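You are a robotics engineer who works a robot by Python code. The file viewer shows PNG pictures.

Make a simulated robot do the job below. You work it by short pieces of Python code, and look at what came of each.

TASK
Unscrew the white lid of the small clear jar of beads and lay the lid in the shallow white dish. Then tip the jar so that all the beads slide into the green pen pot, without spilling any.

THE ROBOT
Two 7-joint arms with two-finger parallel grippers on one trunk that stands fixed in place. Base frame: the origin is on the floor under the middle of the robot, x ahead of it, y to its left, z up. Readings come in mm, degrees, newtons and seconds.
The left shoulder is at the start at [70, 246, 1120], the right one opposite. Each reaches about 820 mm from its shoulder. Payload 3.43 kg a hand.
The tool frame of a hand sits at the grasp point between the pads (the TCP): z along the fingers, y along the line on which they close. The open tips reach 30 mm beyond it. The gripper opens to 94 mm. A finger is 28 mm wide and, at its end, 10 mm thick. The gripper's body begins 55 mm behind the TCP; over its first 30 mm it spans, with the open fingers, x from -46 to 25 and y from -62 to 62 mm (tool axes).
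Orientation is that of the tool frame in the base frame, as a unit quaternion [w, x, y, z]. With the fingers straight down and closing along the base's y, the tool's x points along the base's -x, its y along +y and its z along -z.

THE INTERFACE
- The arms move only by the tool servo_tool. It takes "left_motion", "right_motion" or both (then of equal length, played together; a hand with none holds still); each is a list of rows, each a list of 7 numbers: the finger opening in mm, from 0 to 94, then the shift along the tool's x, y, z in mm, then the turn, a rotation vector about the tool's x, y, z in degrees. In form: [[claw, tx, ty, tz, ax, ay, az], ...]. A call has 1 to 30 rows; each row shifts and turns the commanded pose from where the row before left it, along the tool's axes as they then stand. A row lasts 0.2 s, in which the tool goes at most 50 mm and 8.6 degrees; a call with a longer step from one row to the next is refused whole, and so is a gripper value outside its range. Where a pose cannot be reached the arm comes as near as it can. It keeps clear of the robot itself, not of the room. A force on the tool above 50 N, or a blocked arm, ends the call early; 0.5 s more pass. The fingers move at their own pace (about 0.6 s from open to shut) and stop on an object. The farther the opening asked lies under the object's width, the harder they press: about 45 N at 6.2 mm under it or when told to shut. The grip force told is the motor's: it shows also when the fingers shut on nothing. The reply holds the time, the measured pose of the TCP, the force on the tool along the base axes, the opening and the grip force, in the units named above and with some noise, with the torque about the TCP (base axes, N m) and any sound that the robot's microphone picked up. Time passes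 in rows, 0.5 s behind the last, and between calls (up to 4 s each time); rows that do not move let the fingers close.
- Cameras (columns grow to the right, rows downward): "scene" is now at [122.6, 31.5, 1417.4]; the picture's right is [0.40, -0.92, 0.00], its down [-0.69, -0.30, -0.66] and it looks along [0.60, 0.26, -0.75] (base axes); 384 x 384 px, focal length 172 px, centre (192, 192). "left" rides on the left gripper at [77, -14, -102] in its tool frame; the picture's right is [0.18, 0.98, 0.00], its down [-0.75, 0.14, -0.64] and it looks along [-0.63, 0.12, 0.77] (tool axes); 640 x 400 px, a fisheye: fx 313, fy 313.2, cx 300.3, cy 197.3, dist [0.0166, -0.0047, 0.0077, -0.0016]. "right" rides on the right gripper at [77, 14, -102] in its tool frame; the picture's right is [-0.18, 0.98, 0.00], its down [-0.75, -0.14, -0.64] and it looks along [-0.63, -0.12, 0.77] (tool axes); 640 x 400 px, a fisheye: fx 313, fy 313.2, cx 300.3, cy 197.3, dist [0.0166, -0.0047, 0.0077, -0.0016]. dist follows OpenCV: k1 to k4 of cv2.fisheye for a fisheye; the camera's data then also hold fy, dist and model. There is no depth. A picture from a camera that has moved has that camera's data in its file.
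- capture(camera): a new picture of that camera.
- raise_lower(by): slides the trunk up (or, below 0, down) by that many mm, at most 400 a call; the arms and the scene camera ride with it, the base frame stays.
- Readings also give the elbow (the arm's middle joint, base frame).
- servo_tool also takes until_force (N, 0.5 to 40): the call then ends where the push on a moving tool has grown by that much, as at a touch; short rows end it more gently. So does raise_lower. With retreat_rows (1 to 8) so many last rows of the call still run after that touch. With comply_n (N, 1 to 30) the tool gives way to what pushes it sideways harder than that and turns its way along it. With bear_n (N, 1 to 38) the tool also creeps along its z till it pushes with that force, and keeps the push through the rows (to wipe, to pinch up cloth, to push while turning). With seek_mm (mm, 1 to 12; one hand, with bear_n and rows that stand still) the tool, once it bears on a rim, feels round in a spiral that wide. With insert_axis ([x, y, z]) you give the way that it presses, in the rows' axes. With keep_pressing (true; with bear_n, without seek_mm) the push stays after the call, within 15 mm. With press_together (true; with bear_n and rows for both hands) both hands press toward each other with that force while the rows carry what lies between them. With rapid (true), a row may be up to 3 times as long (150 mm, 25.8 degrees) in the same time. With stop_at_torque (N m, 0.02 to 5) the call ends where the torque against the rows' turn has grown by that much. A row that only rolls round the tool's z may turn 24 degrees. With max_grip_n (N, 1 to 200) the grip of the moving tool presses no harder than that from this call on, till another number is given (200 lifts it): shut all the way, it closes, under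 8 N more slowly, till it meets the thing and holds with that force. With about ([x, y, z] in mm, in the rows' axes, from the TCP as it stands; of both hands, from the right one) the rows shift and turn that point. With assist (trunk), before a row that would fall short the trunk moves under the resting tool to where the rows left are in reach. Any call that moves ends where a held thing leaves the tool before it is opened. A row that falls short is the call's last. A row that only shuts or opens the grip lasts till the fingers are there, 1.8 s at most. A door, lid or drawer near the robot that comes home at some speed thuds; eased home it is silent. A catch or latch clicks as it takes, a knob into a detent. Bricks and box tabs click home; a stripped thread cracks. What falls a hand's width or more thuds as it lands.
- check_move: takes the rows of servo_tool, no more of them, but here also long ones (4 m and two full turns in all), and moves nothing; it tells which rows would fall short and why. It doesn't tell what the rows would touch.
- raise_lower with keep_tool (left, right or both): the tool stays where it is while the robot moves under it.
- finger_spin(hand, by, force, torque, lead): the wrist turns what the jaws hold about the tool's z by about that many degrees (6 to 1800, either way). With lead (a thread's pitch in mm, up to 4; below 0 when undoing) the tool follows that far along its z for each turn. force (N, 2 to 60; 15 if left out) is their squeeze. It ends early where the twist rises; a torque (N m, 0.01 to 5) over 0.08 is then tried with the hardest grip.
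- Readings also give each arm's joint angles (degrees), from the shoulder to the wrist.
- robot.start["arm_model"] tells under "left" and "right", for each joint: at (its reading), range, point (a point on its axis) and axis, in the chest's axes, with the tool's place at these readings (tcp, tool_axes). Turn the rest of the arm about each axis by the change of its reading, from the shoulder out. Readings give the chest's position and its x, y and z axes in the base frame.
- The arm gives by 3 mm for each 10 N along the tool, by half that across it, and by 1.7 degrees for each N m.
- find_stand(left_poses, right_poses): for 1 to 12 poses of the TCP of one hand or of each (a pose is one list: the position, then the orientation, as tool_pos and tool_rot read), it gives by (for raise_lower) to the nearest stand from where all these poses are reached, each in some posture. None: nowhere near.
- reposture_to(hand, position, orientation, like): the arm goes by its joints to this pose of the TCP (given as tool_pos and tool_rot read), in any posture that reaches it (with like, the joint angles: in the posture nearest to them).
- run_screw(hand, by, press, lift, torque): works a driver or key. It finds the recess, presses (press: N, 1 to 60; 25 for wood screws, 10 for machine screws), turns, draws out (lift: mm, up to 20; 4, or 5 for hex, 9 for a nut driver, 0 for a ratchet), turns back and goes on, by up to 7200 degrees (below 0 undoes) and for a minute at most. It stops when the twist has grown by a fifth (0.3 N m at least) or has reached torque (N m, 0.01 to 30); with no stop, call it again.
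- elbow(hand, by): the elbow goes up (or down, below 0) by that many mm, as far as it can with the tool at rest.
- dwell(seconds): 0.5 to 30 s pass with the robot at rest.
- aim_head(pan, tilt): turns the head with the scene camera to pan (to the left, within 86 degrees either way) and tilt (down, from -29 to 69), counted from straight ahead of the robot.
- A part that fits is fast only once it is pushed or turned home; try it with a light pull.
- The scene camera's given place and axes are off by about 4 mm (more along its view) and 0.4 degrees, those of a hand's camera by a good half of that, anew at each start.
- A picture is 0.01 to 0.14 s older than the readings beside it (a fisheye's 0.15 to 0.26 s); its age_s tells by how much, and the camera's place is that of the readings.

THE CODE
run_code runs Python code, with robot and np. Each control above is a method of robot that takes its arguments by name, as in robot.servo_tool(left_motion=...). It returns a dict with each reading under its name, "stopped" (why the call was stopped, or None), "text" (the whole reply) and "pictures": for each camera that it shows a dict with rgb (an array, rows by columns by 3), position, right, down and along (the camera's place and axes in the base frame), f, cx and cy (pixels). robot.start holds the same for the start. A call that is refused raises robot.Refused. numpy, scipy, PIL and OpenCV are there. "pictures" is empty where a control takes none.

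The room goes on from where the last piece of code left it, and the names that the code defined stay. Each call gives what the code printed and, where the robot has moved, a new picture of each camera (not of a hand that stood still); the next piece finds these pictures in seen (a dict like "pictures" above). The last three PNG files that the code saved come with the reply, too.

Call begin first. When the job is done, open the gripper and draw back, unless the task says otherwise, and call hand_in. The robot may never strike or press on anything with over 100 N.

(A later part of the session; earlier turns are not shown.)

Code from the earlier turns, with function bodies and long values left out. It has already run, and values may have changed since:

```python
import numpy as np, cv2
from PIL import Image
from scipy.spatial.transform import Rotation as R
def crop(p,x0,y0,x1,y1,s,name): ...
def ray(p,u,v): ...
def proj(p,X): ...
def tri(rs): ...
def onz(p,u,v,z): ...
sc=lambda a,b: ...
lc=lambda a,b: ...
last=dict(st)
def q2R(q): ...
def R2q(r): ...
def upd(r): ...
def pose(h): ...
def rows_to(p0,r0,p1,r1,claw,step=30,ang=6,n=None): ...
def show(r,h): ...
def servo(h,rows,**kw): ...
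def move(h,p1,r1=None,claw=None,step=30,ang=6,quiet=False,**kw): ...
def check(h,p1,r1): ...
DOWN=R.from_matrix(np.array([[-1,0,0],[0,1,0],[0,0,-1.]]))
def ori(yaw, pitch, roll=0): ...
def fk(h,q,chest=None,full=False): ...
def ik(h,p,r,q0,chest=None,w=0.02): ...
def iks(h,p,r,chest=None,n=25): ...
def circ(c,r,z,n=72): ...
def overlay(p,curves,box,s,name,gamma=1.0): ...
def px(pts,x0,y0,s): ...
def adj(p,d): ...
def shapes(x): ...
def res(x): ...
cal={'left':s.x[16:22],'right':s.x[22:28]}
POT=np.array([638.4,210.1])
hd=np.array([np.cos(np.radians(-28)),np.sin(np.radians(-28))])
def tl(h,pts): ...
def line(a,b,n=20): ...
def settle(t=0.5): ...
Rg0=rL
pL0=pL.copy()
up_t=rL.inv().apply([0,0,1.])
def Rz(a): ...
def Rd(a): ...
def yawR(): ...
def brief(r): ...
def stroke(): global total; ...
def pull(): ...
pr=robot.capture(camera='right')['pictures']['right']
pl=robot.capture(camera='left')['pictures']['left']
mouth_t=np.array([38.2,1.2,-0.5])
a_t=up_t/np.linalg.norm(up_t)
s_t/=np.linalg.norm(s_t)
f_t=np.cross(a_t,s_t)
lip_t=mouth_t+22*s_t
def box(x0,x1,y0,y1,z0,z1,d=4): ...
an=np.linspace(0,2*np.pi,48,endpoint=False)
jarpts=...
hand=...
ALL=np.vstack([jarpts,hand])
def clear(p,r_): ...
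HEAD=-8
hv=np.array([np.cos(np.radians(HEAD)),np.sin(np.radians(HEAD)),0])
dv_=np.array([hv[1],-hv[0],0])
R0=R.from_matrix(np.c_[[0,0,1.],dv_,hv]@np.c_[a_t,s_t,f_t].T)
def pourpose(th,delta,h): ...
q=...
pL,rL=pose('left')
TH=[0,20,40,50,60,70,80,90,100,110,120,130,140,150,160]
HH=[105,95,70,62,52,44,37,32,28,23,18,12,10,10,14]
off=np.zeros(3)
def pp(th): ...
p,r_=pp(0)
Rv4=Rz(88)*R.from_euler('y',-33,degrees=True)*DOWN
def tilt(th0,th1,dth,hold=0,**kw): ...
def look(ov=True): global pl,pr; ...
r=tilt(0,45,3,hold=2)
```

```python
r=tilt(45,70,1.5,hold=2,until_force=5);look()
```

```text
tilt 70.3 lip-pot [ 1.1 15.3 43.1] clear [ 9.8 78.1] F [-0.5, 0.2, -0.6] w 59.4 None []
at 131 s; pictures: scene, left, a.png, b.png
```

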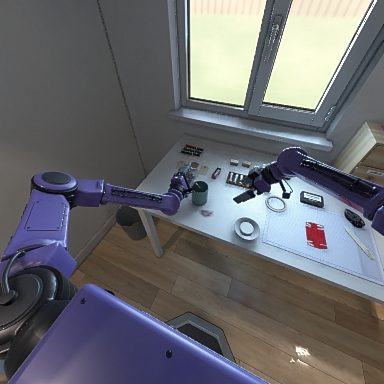

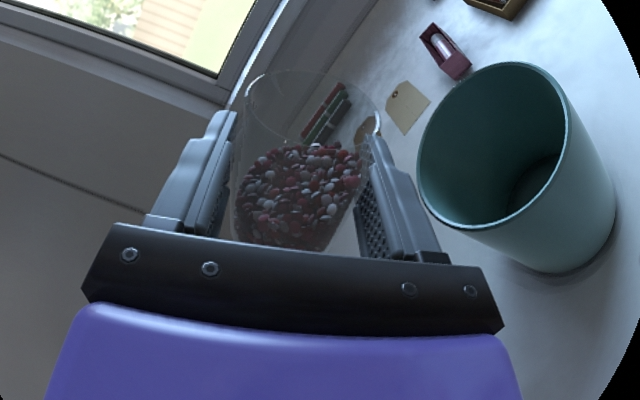

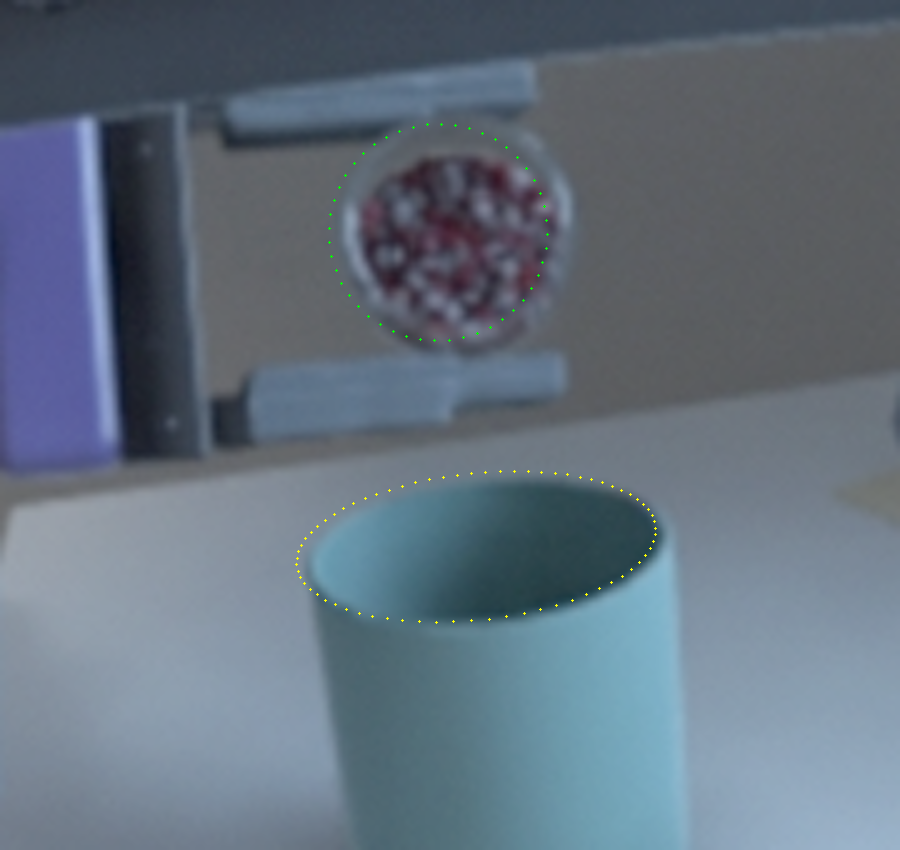

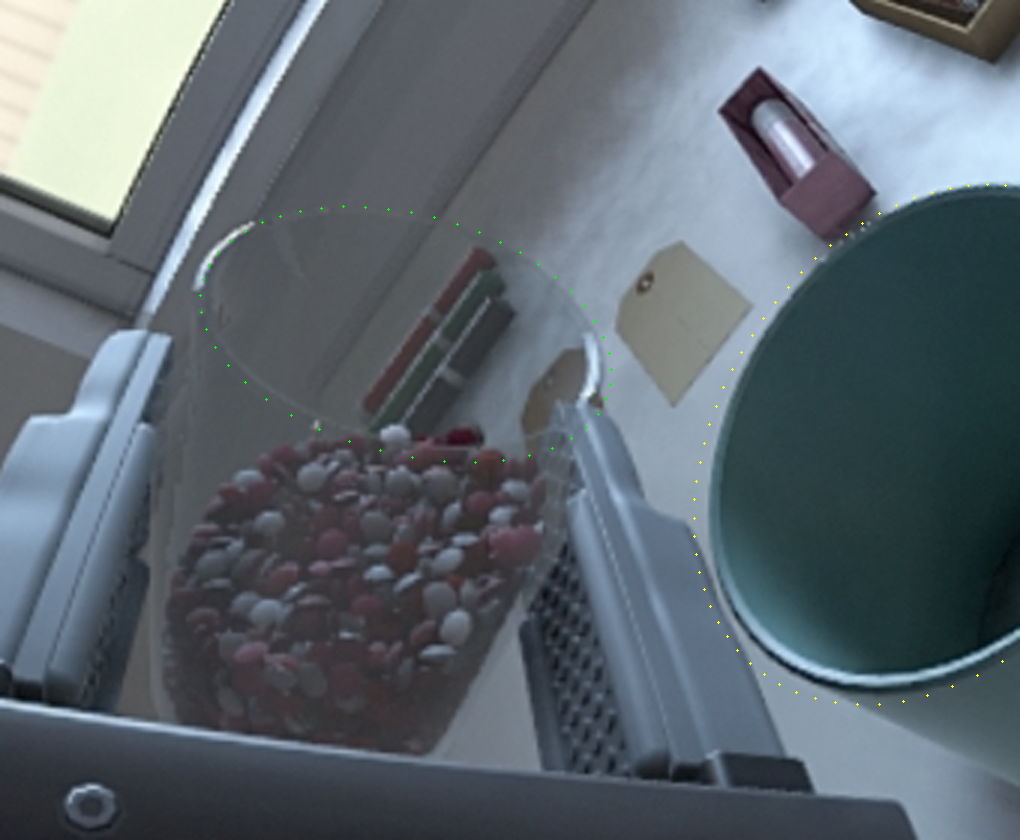

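```python
off=np.array([0.5,-3,0.])
r=tilt(70,90,0.8,hold=4,until_force=5);look()
```

```text
tilt 89.8 lip-pot [ 3.1 10.3 32.3] clear [ 9.3 88.2] F [-0.6, 0.3, -0.6] w 58.9 None []
at 138 s; pictures: scene, left, a.png, b.png
```

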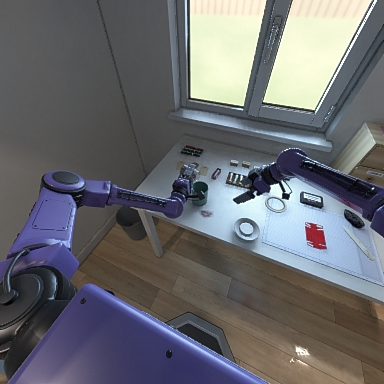

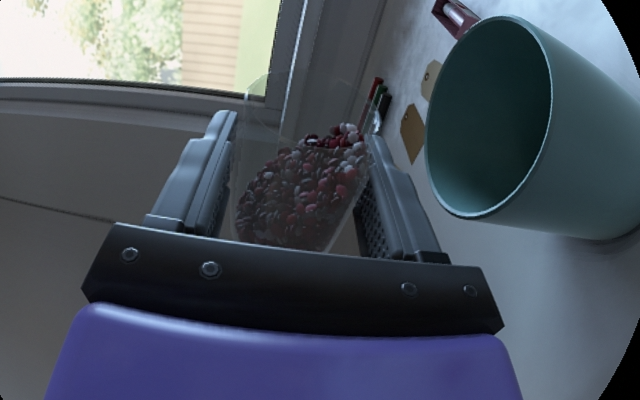

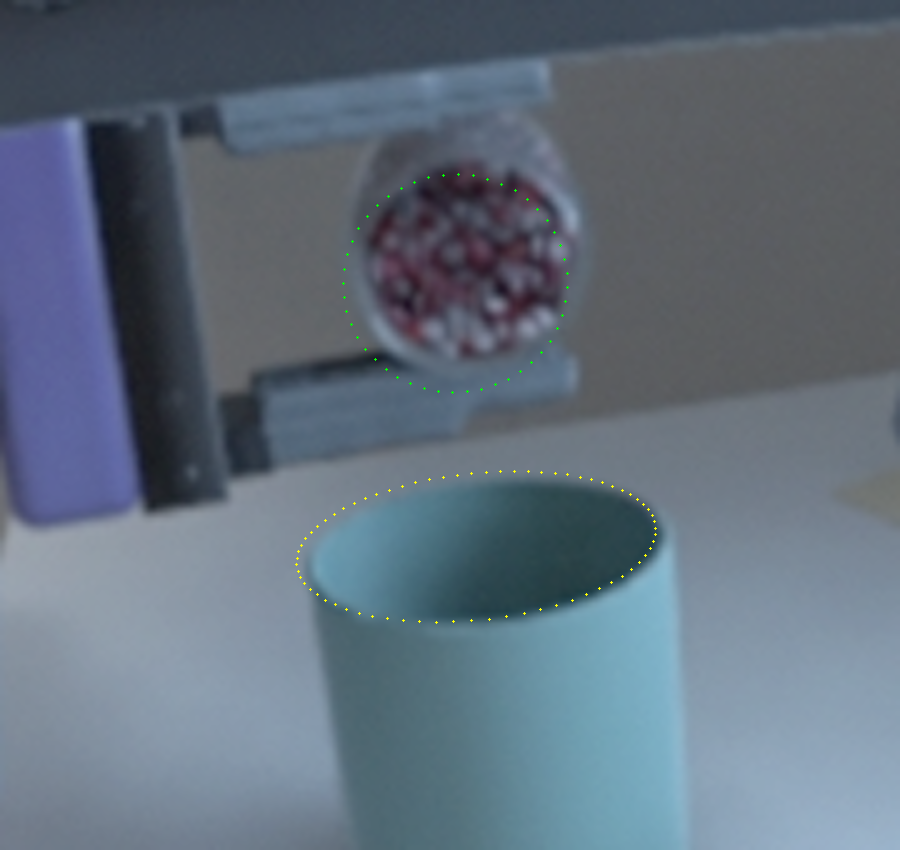

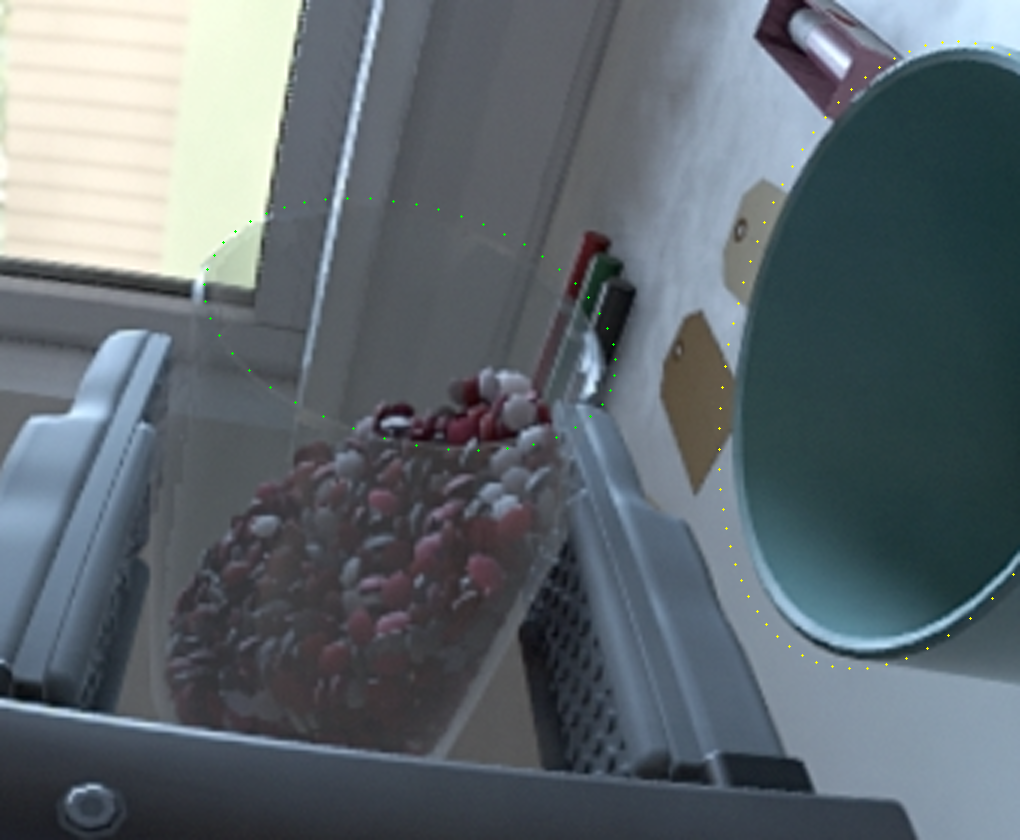

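```python
off=np.array([0.5,-2,-2.])
r=tilt(90,108,0.6,hold=5,until_force=5);look(False)
```

```text
tilt 108.2 lip-pot [ 0.  11.4 22.6] clear [ 7.4 79.1] F [-0.2, -0.1, -0.2] w 58.9 None []
at 146 s; pictures: scene, left, a.png, b.png
```

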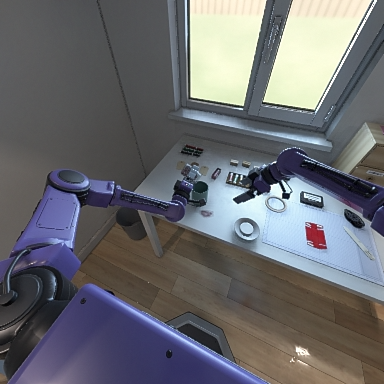

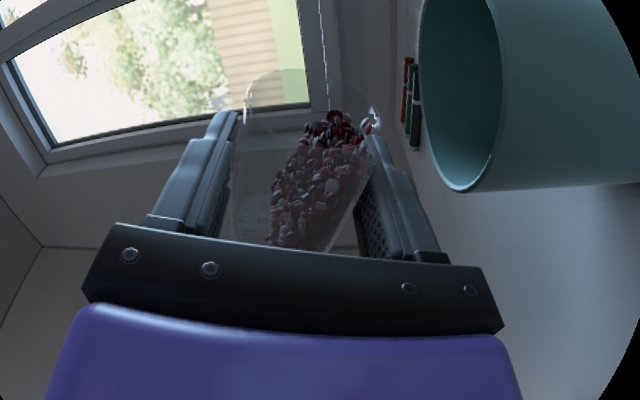

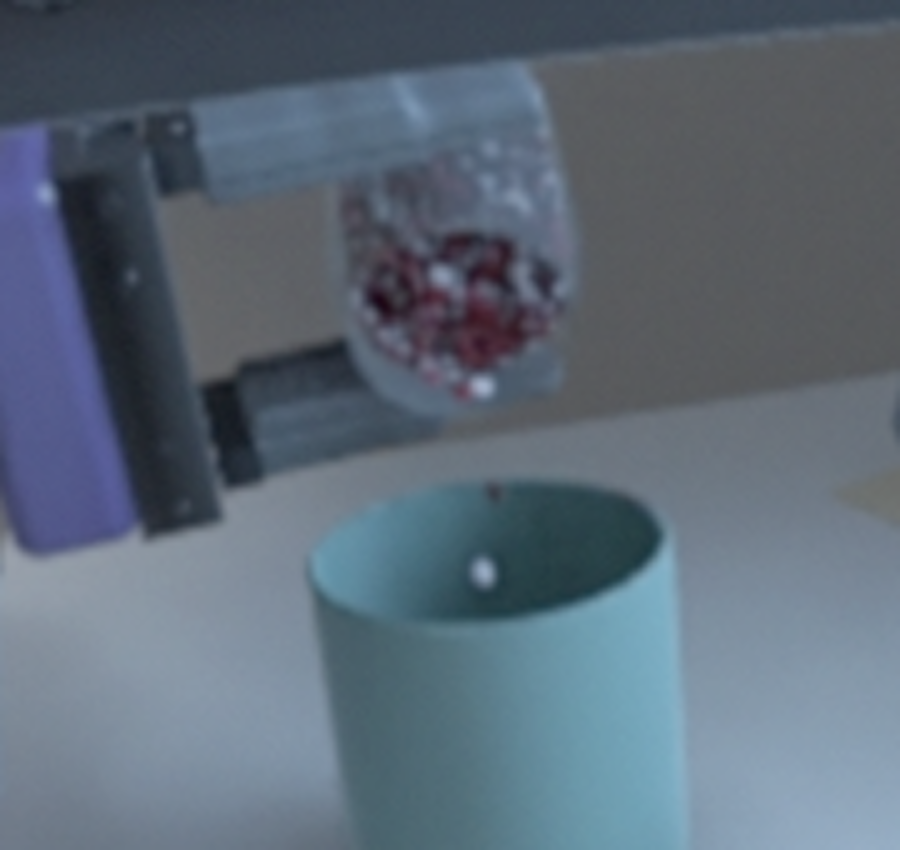

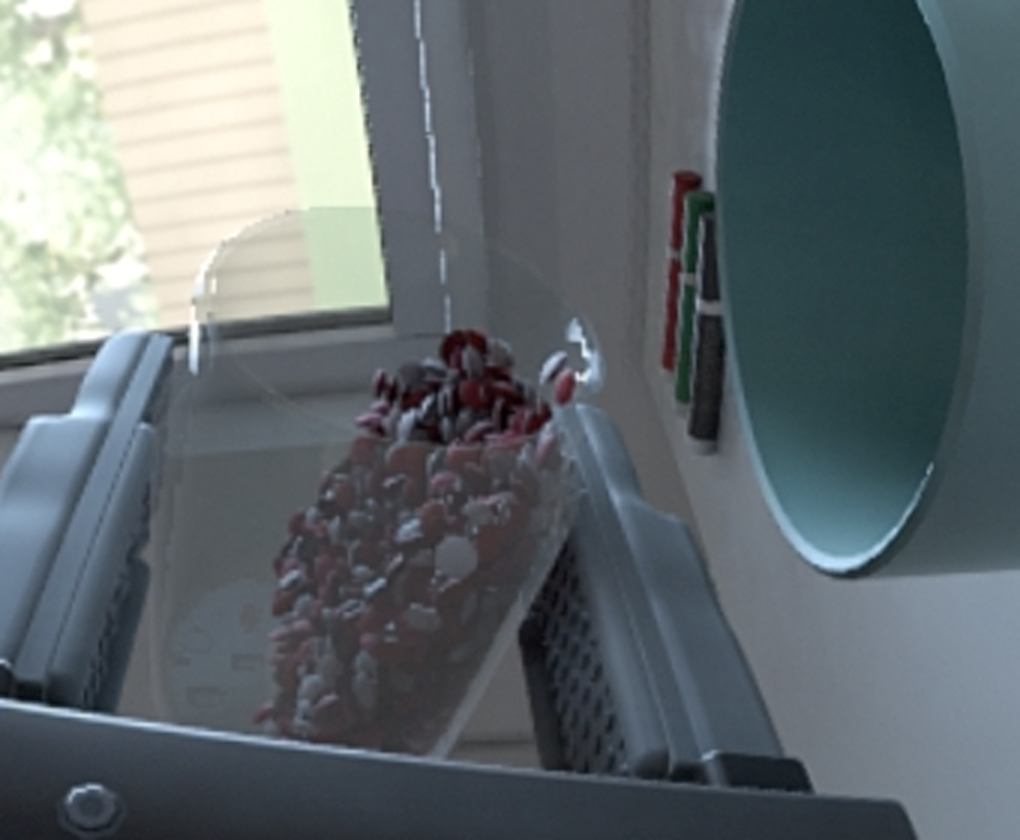

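```python
r=tilt(108,128,0.5,hold=8,until_force=5);look(False)
```

```text
tilt 128.0 lip-pot [ 2.8 13.  10.7] clear [ 7.7 54.1] F [-0.3, 0.5, -0.7] w 58.5 None []
at 157 s; pictures: scene, left, a.png, b.png
```

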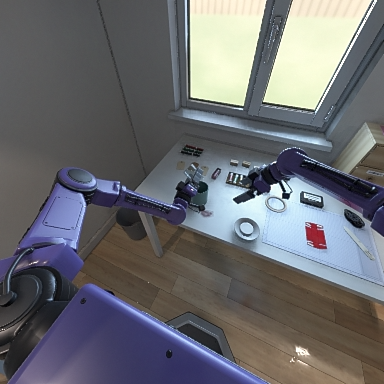

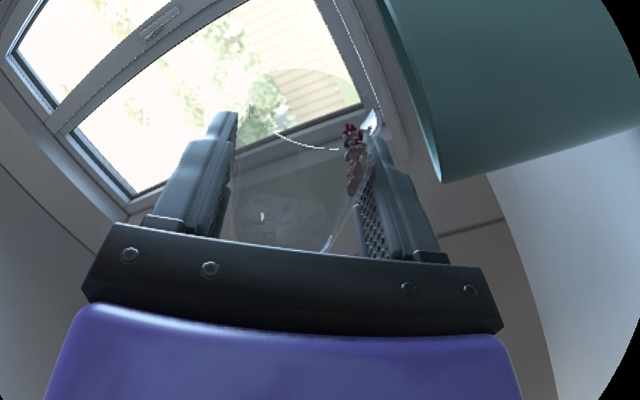

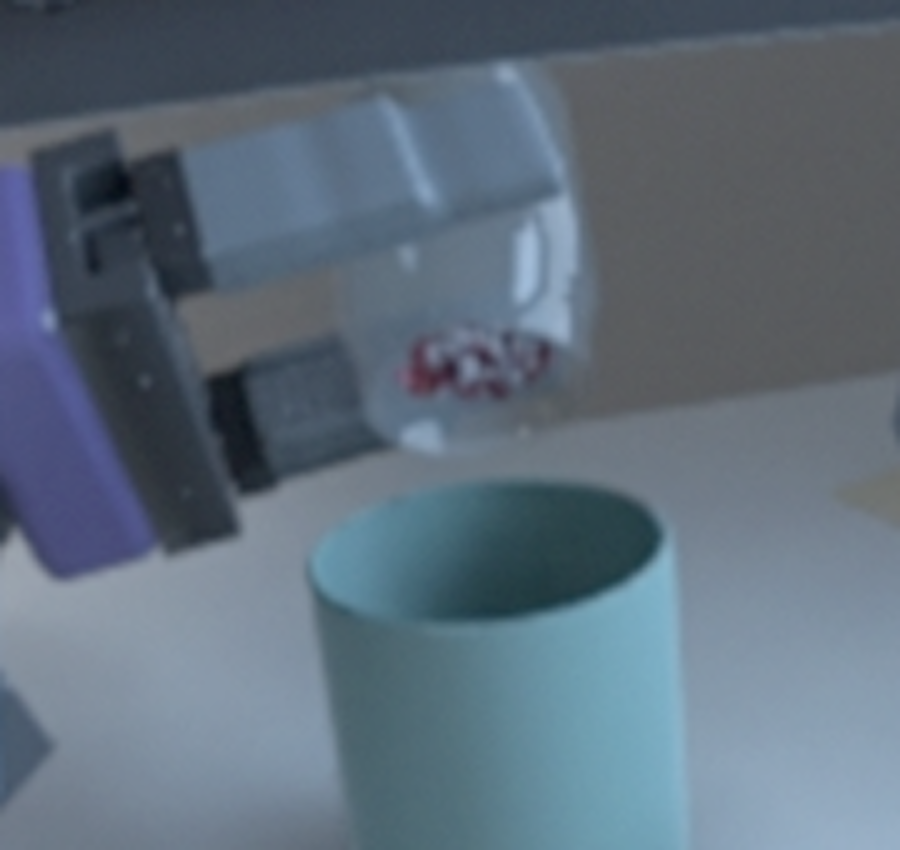

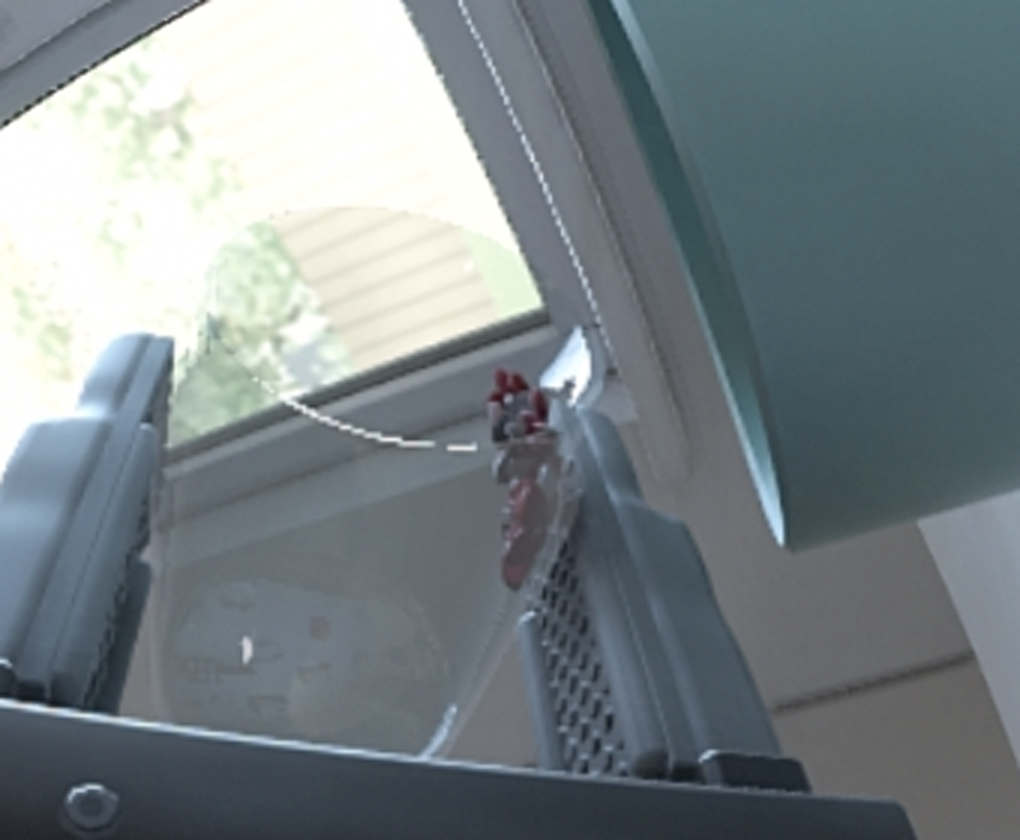

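```python
r=tilt(128,150,0.8,hold=8,until_force=4);look(False);show(r,'left')
```

```text
tilt 150.2 lip-pot [ 2.4 16.1  6.4] clear [12.1 24.9] F [-0.3, 0.4, -0.5] w 58.5 None []
left t 164.6 pos [632.9 226.  891.8] z [0.982, -0.029, 0.188] x [0.146, -0.516, -0.844] F [-0.3, 0.4, -0.5] M [0.01, 0.0, 0.0] w 58.5 g 25.9 stop None
at 165 s; pictures: scene, left, a.png, b.png
```

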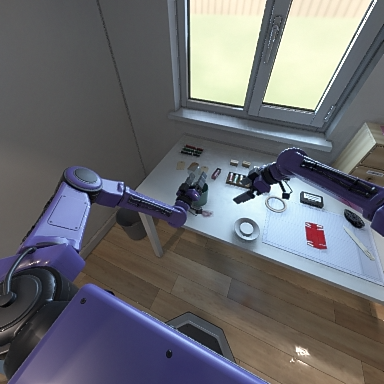

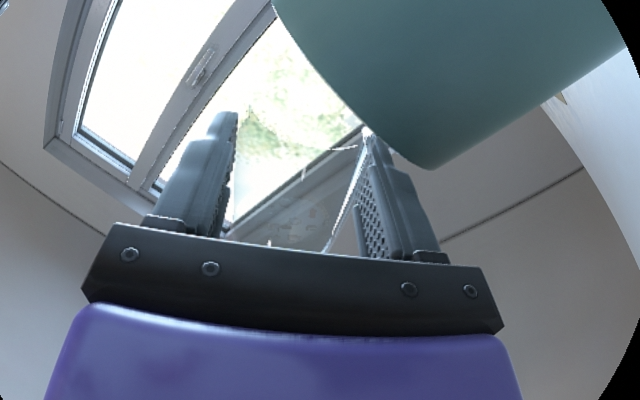

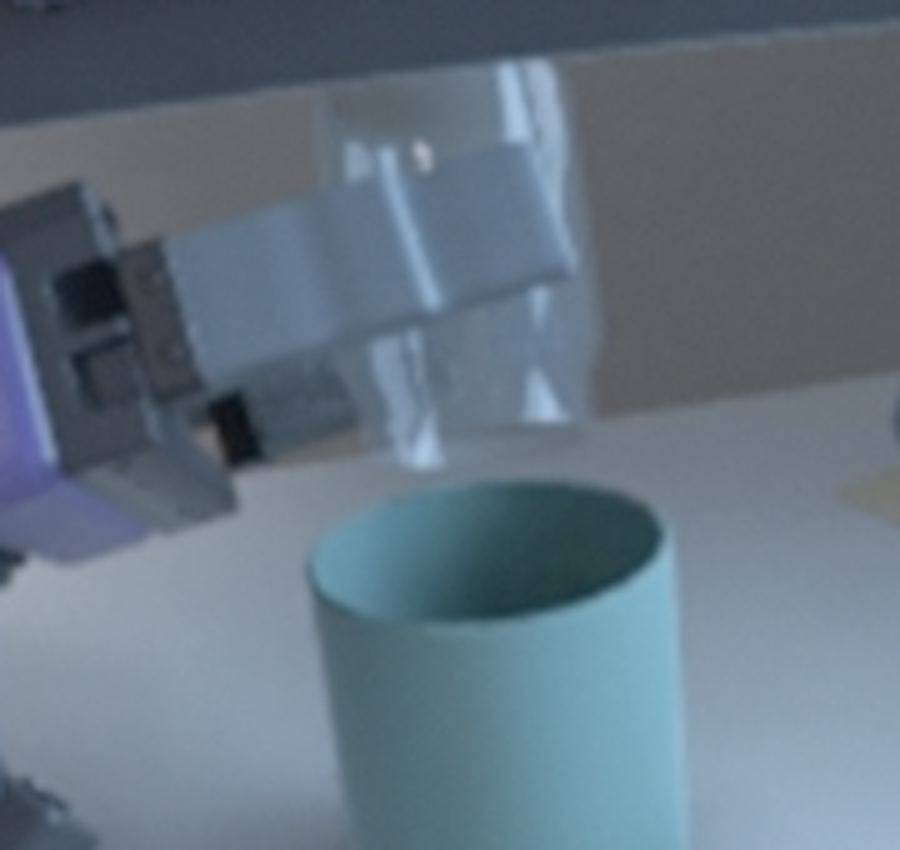

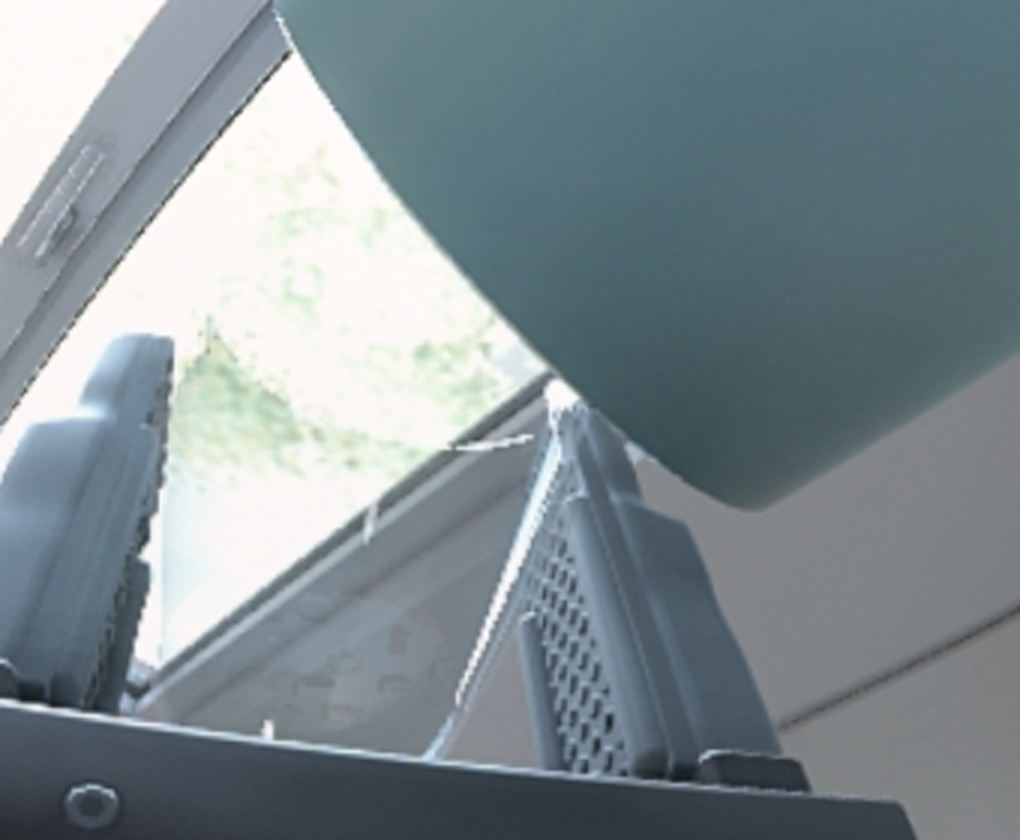

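```python
r=tilt(150,156,1,hold=10,until_force=4)
off=np.array([0.5,-2,5.])
r=tilt(156,0,3,hold=2,until_force=5);look(False);show(r,'left')
```

```text
tilt 156.2 lip-pot [ 2.4 14.6 11.2] clear [18. 24.] F [0.8, 0.7, -0.8] w 58.5 None []
tilt 0.3 lip-pot [  2.2  12.8 108.5] clear [ 26.4 121.9] F [0.3, 0.2, 0.5] w 58.5 None []
left t 179.6 pos [636.1 246.9 912.7] z [0.967, -0.135, -0.217] x [0.215, -0.028, 0.976] F [0.3, 0.2, 0.5] M [-0.01, 0.03, 0.02] w 58.5 g 25.5 stop None
at 180 s; pictures: scene, left, a.png, b.png
```

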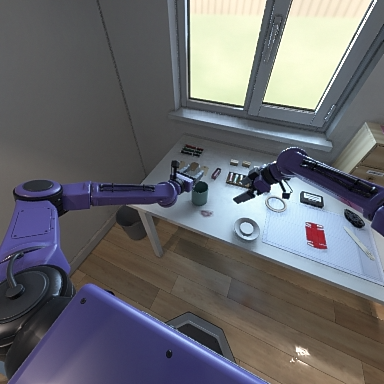

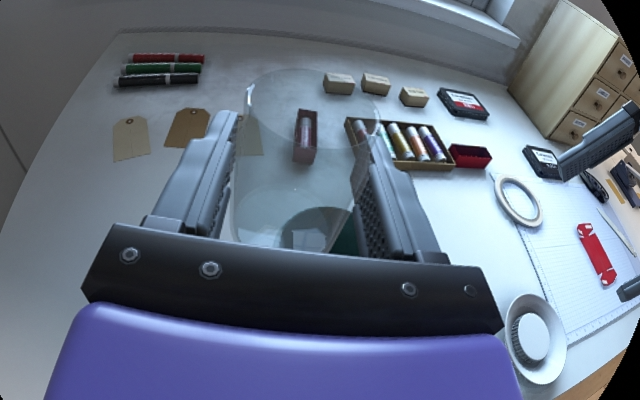

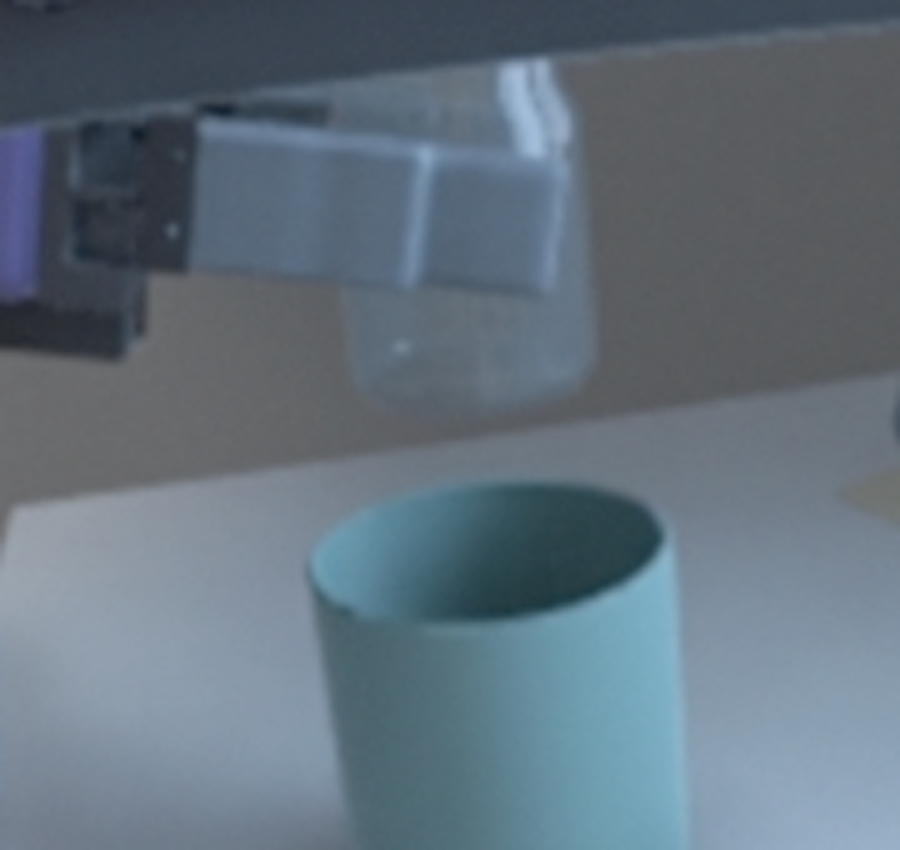

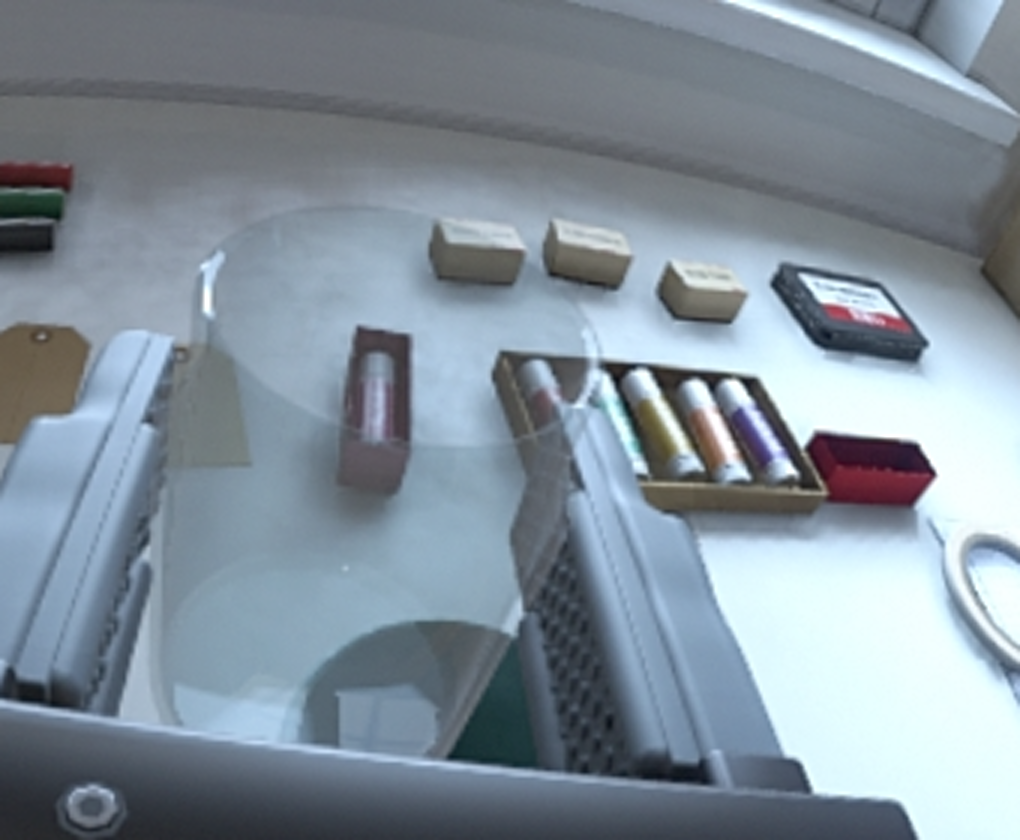

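```python
r=move('right',[560,-140,960],Rv4,step=30)
r=move('left',pL0+[0,0,125],Rg0,step=18,ang=3)
r=move('left',pL0+[0,0,10],Rg0,step=15,ang=3)
r=settle(1.0);show(r,'left')
r=move('left',pL0+[0,0,-6],Rg0,step=1,ang=3,until_force=2.5)
r=settle(1.0);show(r,'left')
```

```text
right t 181.6 pos [ 559.2 -138.6  959.8] z [0.018, 0.544, -0.839] x [-0.024, -0.839, -0.544] F [0.2, 0.3, -0.4] M [-0.01, 0.0, -0.06] w 93.6 g 0.0 stop None
left t 184.5 pos [634.9  63.1 913.9] z [0.862, -0.462, -0.209] x [0.189, -0.091, 0.978] F [-0.9, -0.5, 0.0] M [0.02, 0.02, -0.01] w 58.5 g 25.6 stop None
left t 186.8 pos [631.9  60.4 799.1] z [0.861, -0.462, -0.215] x [0.192, -0.097, 0.977] F [0.9, -0.7, -0.2] M [0.02, -0.02, 0.01] w 58.5 g 25.9 stop None
left t 187.8 pos [631.9  60.1 799.3] z [0.859, -0.465, -0.215] x [0.191, -0.099, 0.977] F [-0.2, 0.7, 0.0] M [0.04, 0.02, -0.02] w 58.5 g 24.9 stop None
left t 191.2 pos [634.7  64.1 789.8] z [0.865, -0.454, -0.213] x [0.191, -0.096, 0.977] F [-0.7, -0.2, 0.7] M [-0.03, 0.01, -0.03] w 58.5 g 25.3 stop stopped in row 15 (left hand): the force on the tool changed by as much as was asked; the commanded pose now lies on the row's line, as far along as the tool got
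left t 192.2 pos [634.8  64.1 789.8] z [0.865, -0.454, -0.213] x [0.191, -0.096, 0.977] F [0.0, 0.8, 0.6] M [0.02, 0.02, 0.02] w 58.5 g 24.9 stop None
at 192 s; pictures: scene, right, left
```

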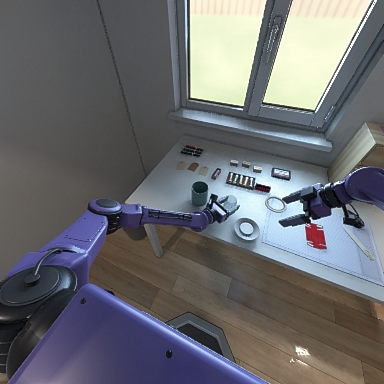

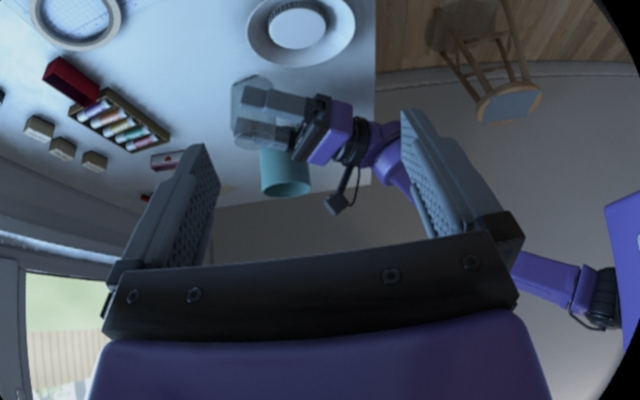

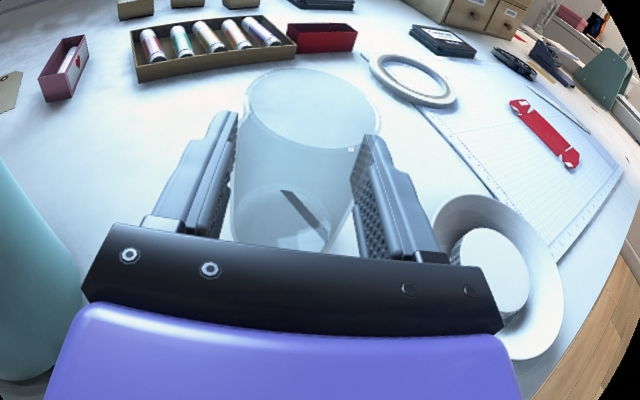

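```python
r=servo('left',[[64,0,0,0,0,0,0]]*2+[[75,0,0,0,0,0,0],[90,0,0,0,0,0,0],[90,0,0,0,0,0,0]]);show(r,'left')
p,ro=pose('left')
r=move('left',p+np.r_[-75*hd,15],ro,step=10)
r=move('left',p+np.r_[-100*hd,120],ro,step=20,claw=94)
```

```text
left t 194.0 pos [634.6  63.7 789.9] z [0.865, -0.454, -0.213] x [0.191, -0.096, 0.977] F [-0.2, 0.3, -0.7] M [0.01, -0.02, 0.01] w 89.4 g 0.2 stop None
left t 196.1 pos [566.5  99.2 804.1] z [0.865, -0.454, -0.215] x [0.192, -0.096, 0.977] F [-0.3, -0.5, 0.0] M [0.02, -0.01, -0.02] w 89.4 g 0.0 stop None
left t 197.9 pos [548.3 110.6 910.1] z [0.865, -0.454, -0.215] x [0.192, -0.096, 0.977] F [-0.2, -0.2, 0.6] M [0.02, -0.02, 0.0] w 93.6 g 0.1 stop None
at 198 s; pictures: scene, left
```

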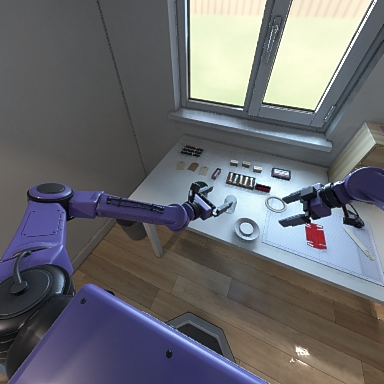

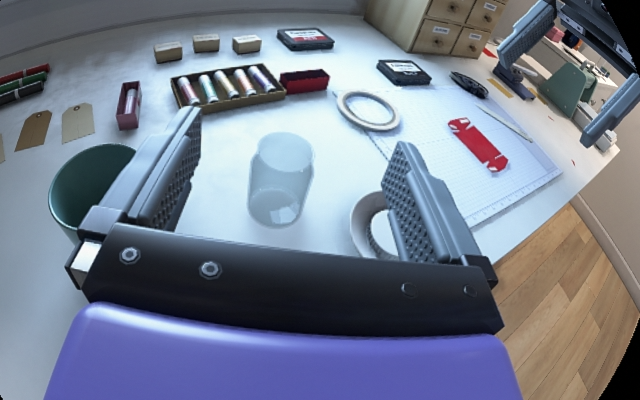

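```python
r=move('left',[560,150,960],ori(-20,25),step=25)
r=move('left',[635,200,945],ori(-10,42),step=25)
pl=robot.capture(camera='left')['pictures']['left']
overlay(pl,[],(170,60,430,260),4,'b.png',0.7)
```

```text
left t 199.1 pos [557.6 150.7 958.6] z [0.853, -0.31, -0.42] x [0.396, -0.141, 0.907] F [-0.2, -0.1, -0.4] M [0.02, 0.0, 0.02] w 93.6 g 0.2 stop None
left t 200.5 pos [634.9 199.7 947.4] z [0.735, -0.132, -0.665] x [0.654, -0.12, 0.747] F [0.1, 0.0, -0.3] M [0.0, -0.01, -0.01] w 93.6 g 0.1 stop None
at 200 s; pictures: scene, left, b.png
```

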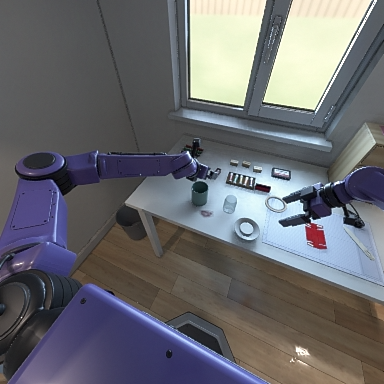

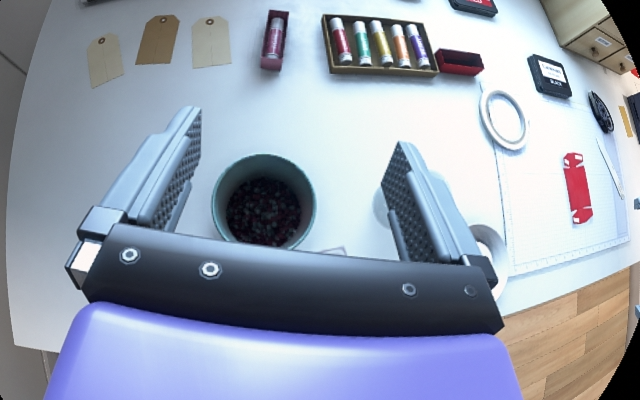

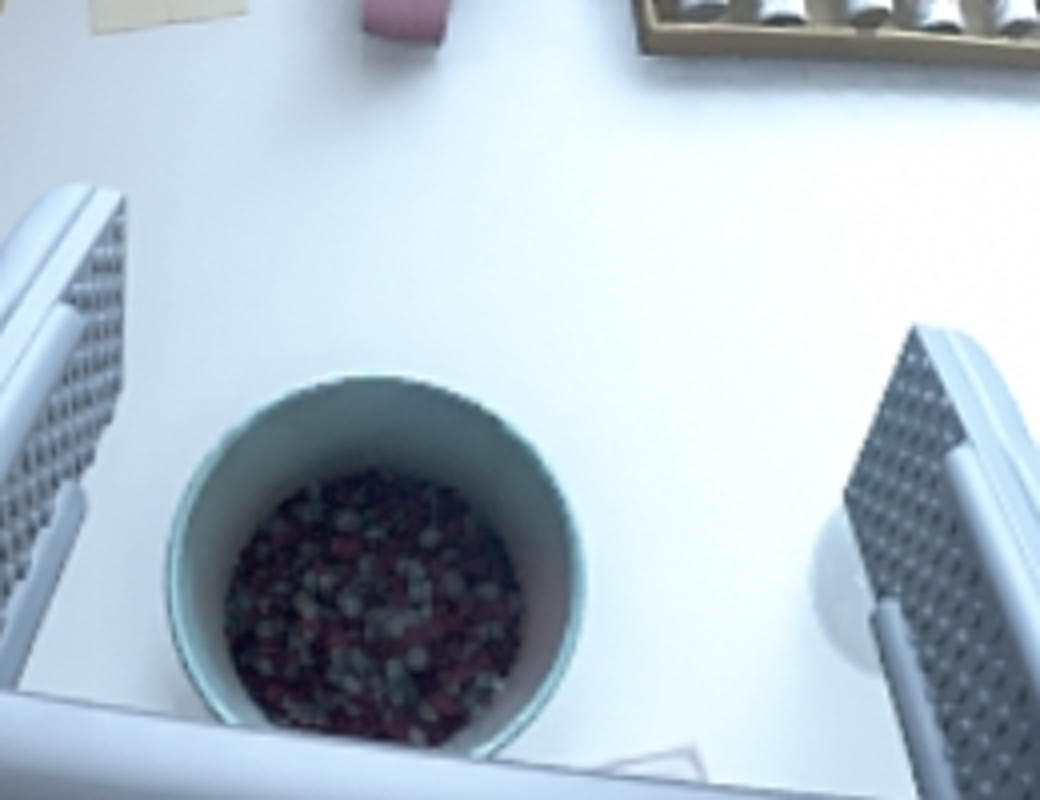

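```python
r=move('left',[520,150,975],ori(-15,42),step=25)
pl=robot.capture(camera='left')['pictures']['left']
overlay(adj(pl,cal['left']),[circ(POT,39.3,841.4)],(130,30,500,260),3,'b.png',1.0)
r=move('right',[480,-150,1000],Rz(60)*R.from_euler('y',-10,degrees=True)*DOWN,step=30)
print(r['text'])
```

```text
left t 202.2 pos [521.  153.4 972. ] z [0.715, -0.19, -0.673] x [0.651, -0.17, 0.74] F [-1.0, -0.6, -0.6] M [0.0, 0.01, 0.01] w 93.6 g 0.0 stop None
right t 204.3 pos [ 479.8 -150.3 1000.1] z [0.091, 0.145, -0.985] x [-0.493, -0.853, -0.171] F [0.2, 0.1, 0.3] M [0.02, 0.02, 0.02] w 93.6 g 0.0 stop None
time: 204.3
left_tool_pos: [521.0, 153.1, 972.0]
left_tool_rot: [0.054, 0.907, -0.118, 0.4]
left_contact_force: [-0.2, 0.1, -0.6]
left_moment: [-0.02, 0.01, -0.01]
left_width: 93.6
left_grasp_force: 0.0
left_joint angles: [103.2, 60.6, 72.1, 129.7, 28.0, 66.9, 52.1]
left_elbow: [234.8, 483.6, 1150.9]
right_tool_pos: [479.8, -150.3, 1000.1]
right_tool_rot: [0.076, -0.498, 0.863, 0.04]
right_contact_force: [0.2, 0.1, 0.3]
right_moment: [0.02, 0.02, 0.02]
right_width: 93.6
right_grasp_force: 0.0
right_joint angles: [139.1, 38.3, 43.7, 111.0, -36.9, -70.0, 9.8]
right_elbow: [243.2, -409.0, 1290.8]
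right joints allow a turn about the tool's z of: [230.0, -200.0]
trunk travel left (down, up): [-704.0, 136.0]
chest position: [-0.3, 0.2, 1122.7]
chest axes: [[1.0, 0.0, -0.0003], [0.0, 1.0, 0.0002], [0.0003, -0.0002, 1.0]]
head pan, tilt: [23.5, 48.8]
at 204 s; pictures: scene, right, left, b.png
```

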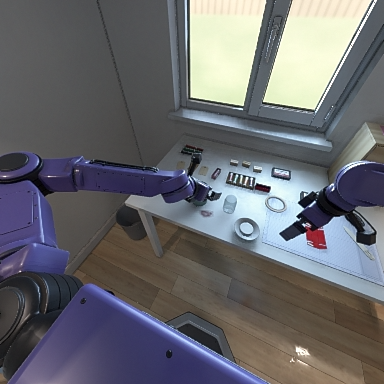

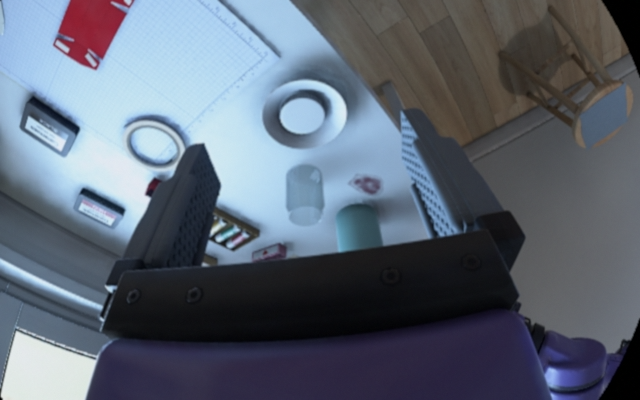

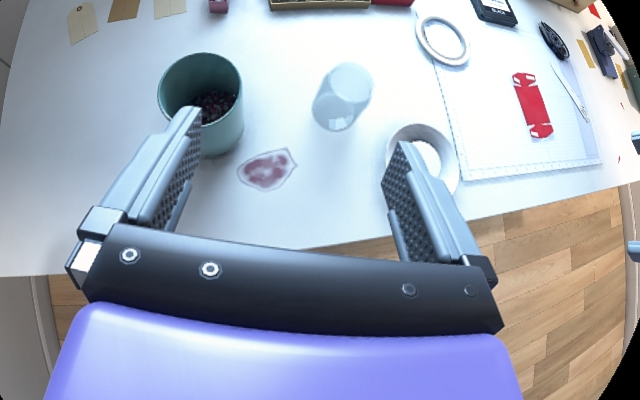

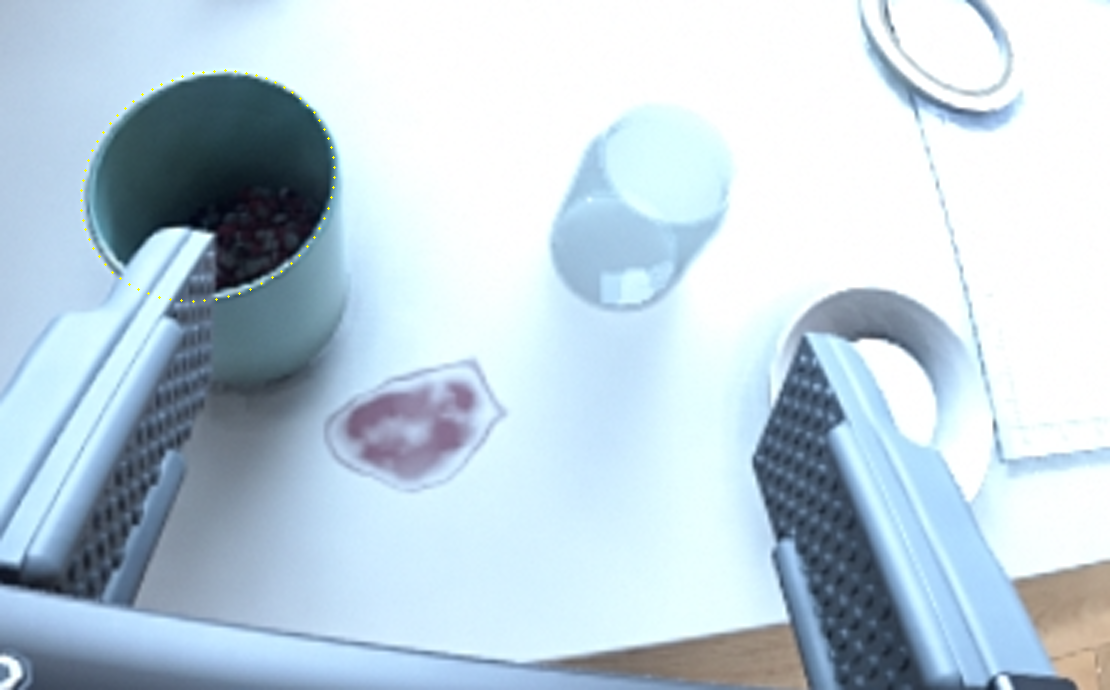

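Request:
hand_in()

```text
Handed in.
```

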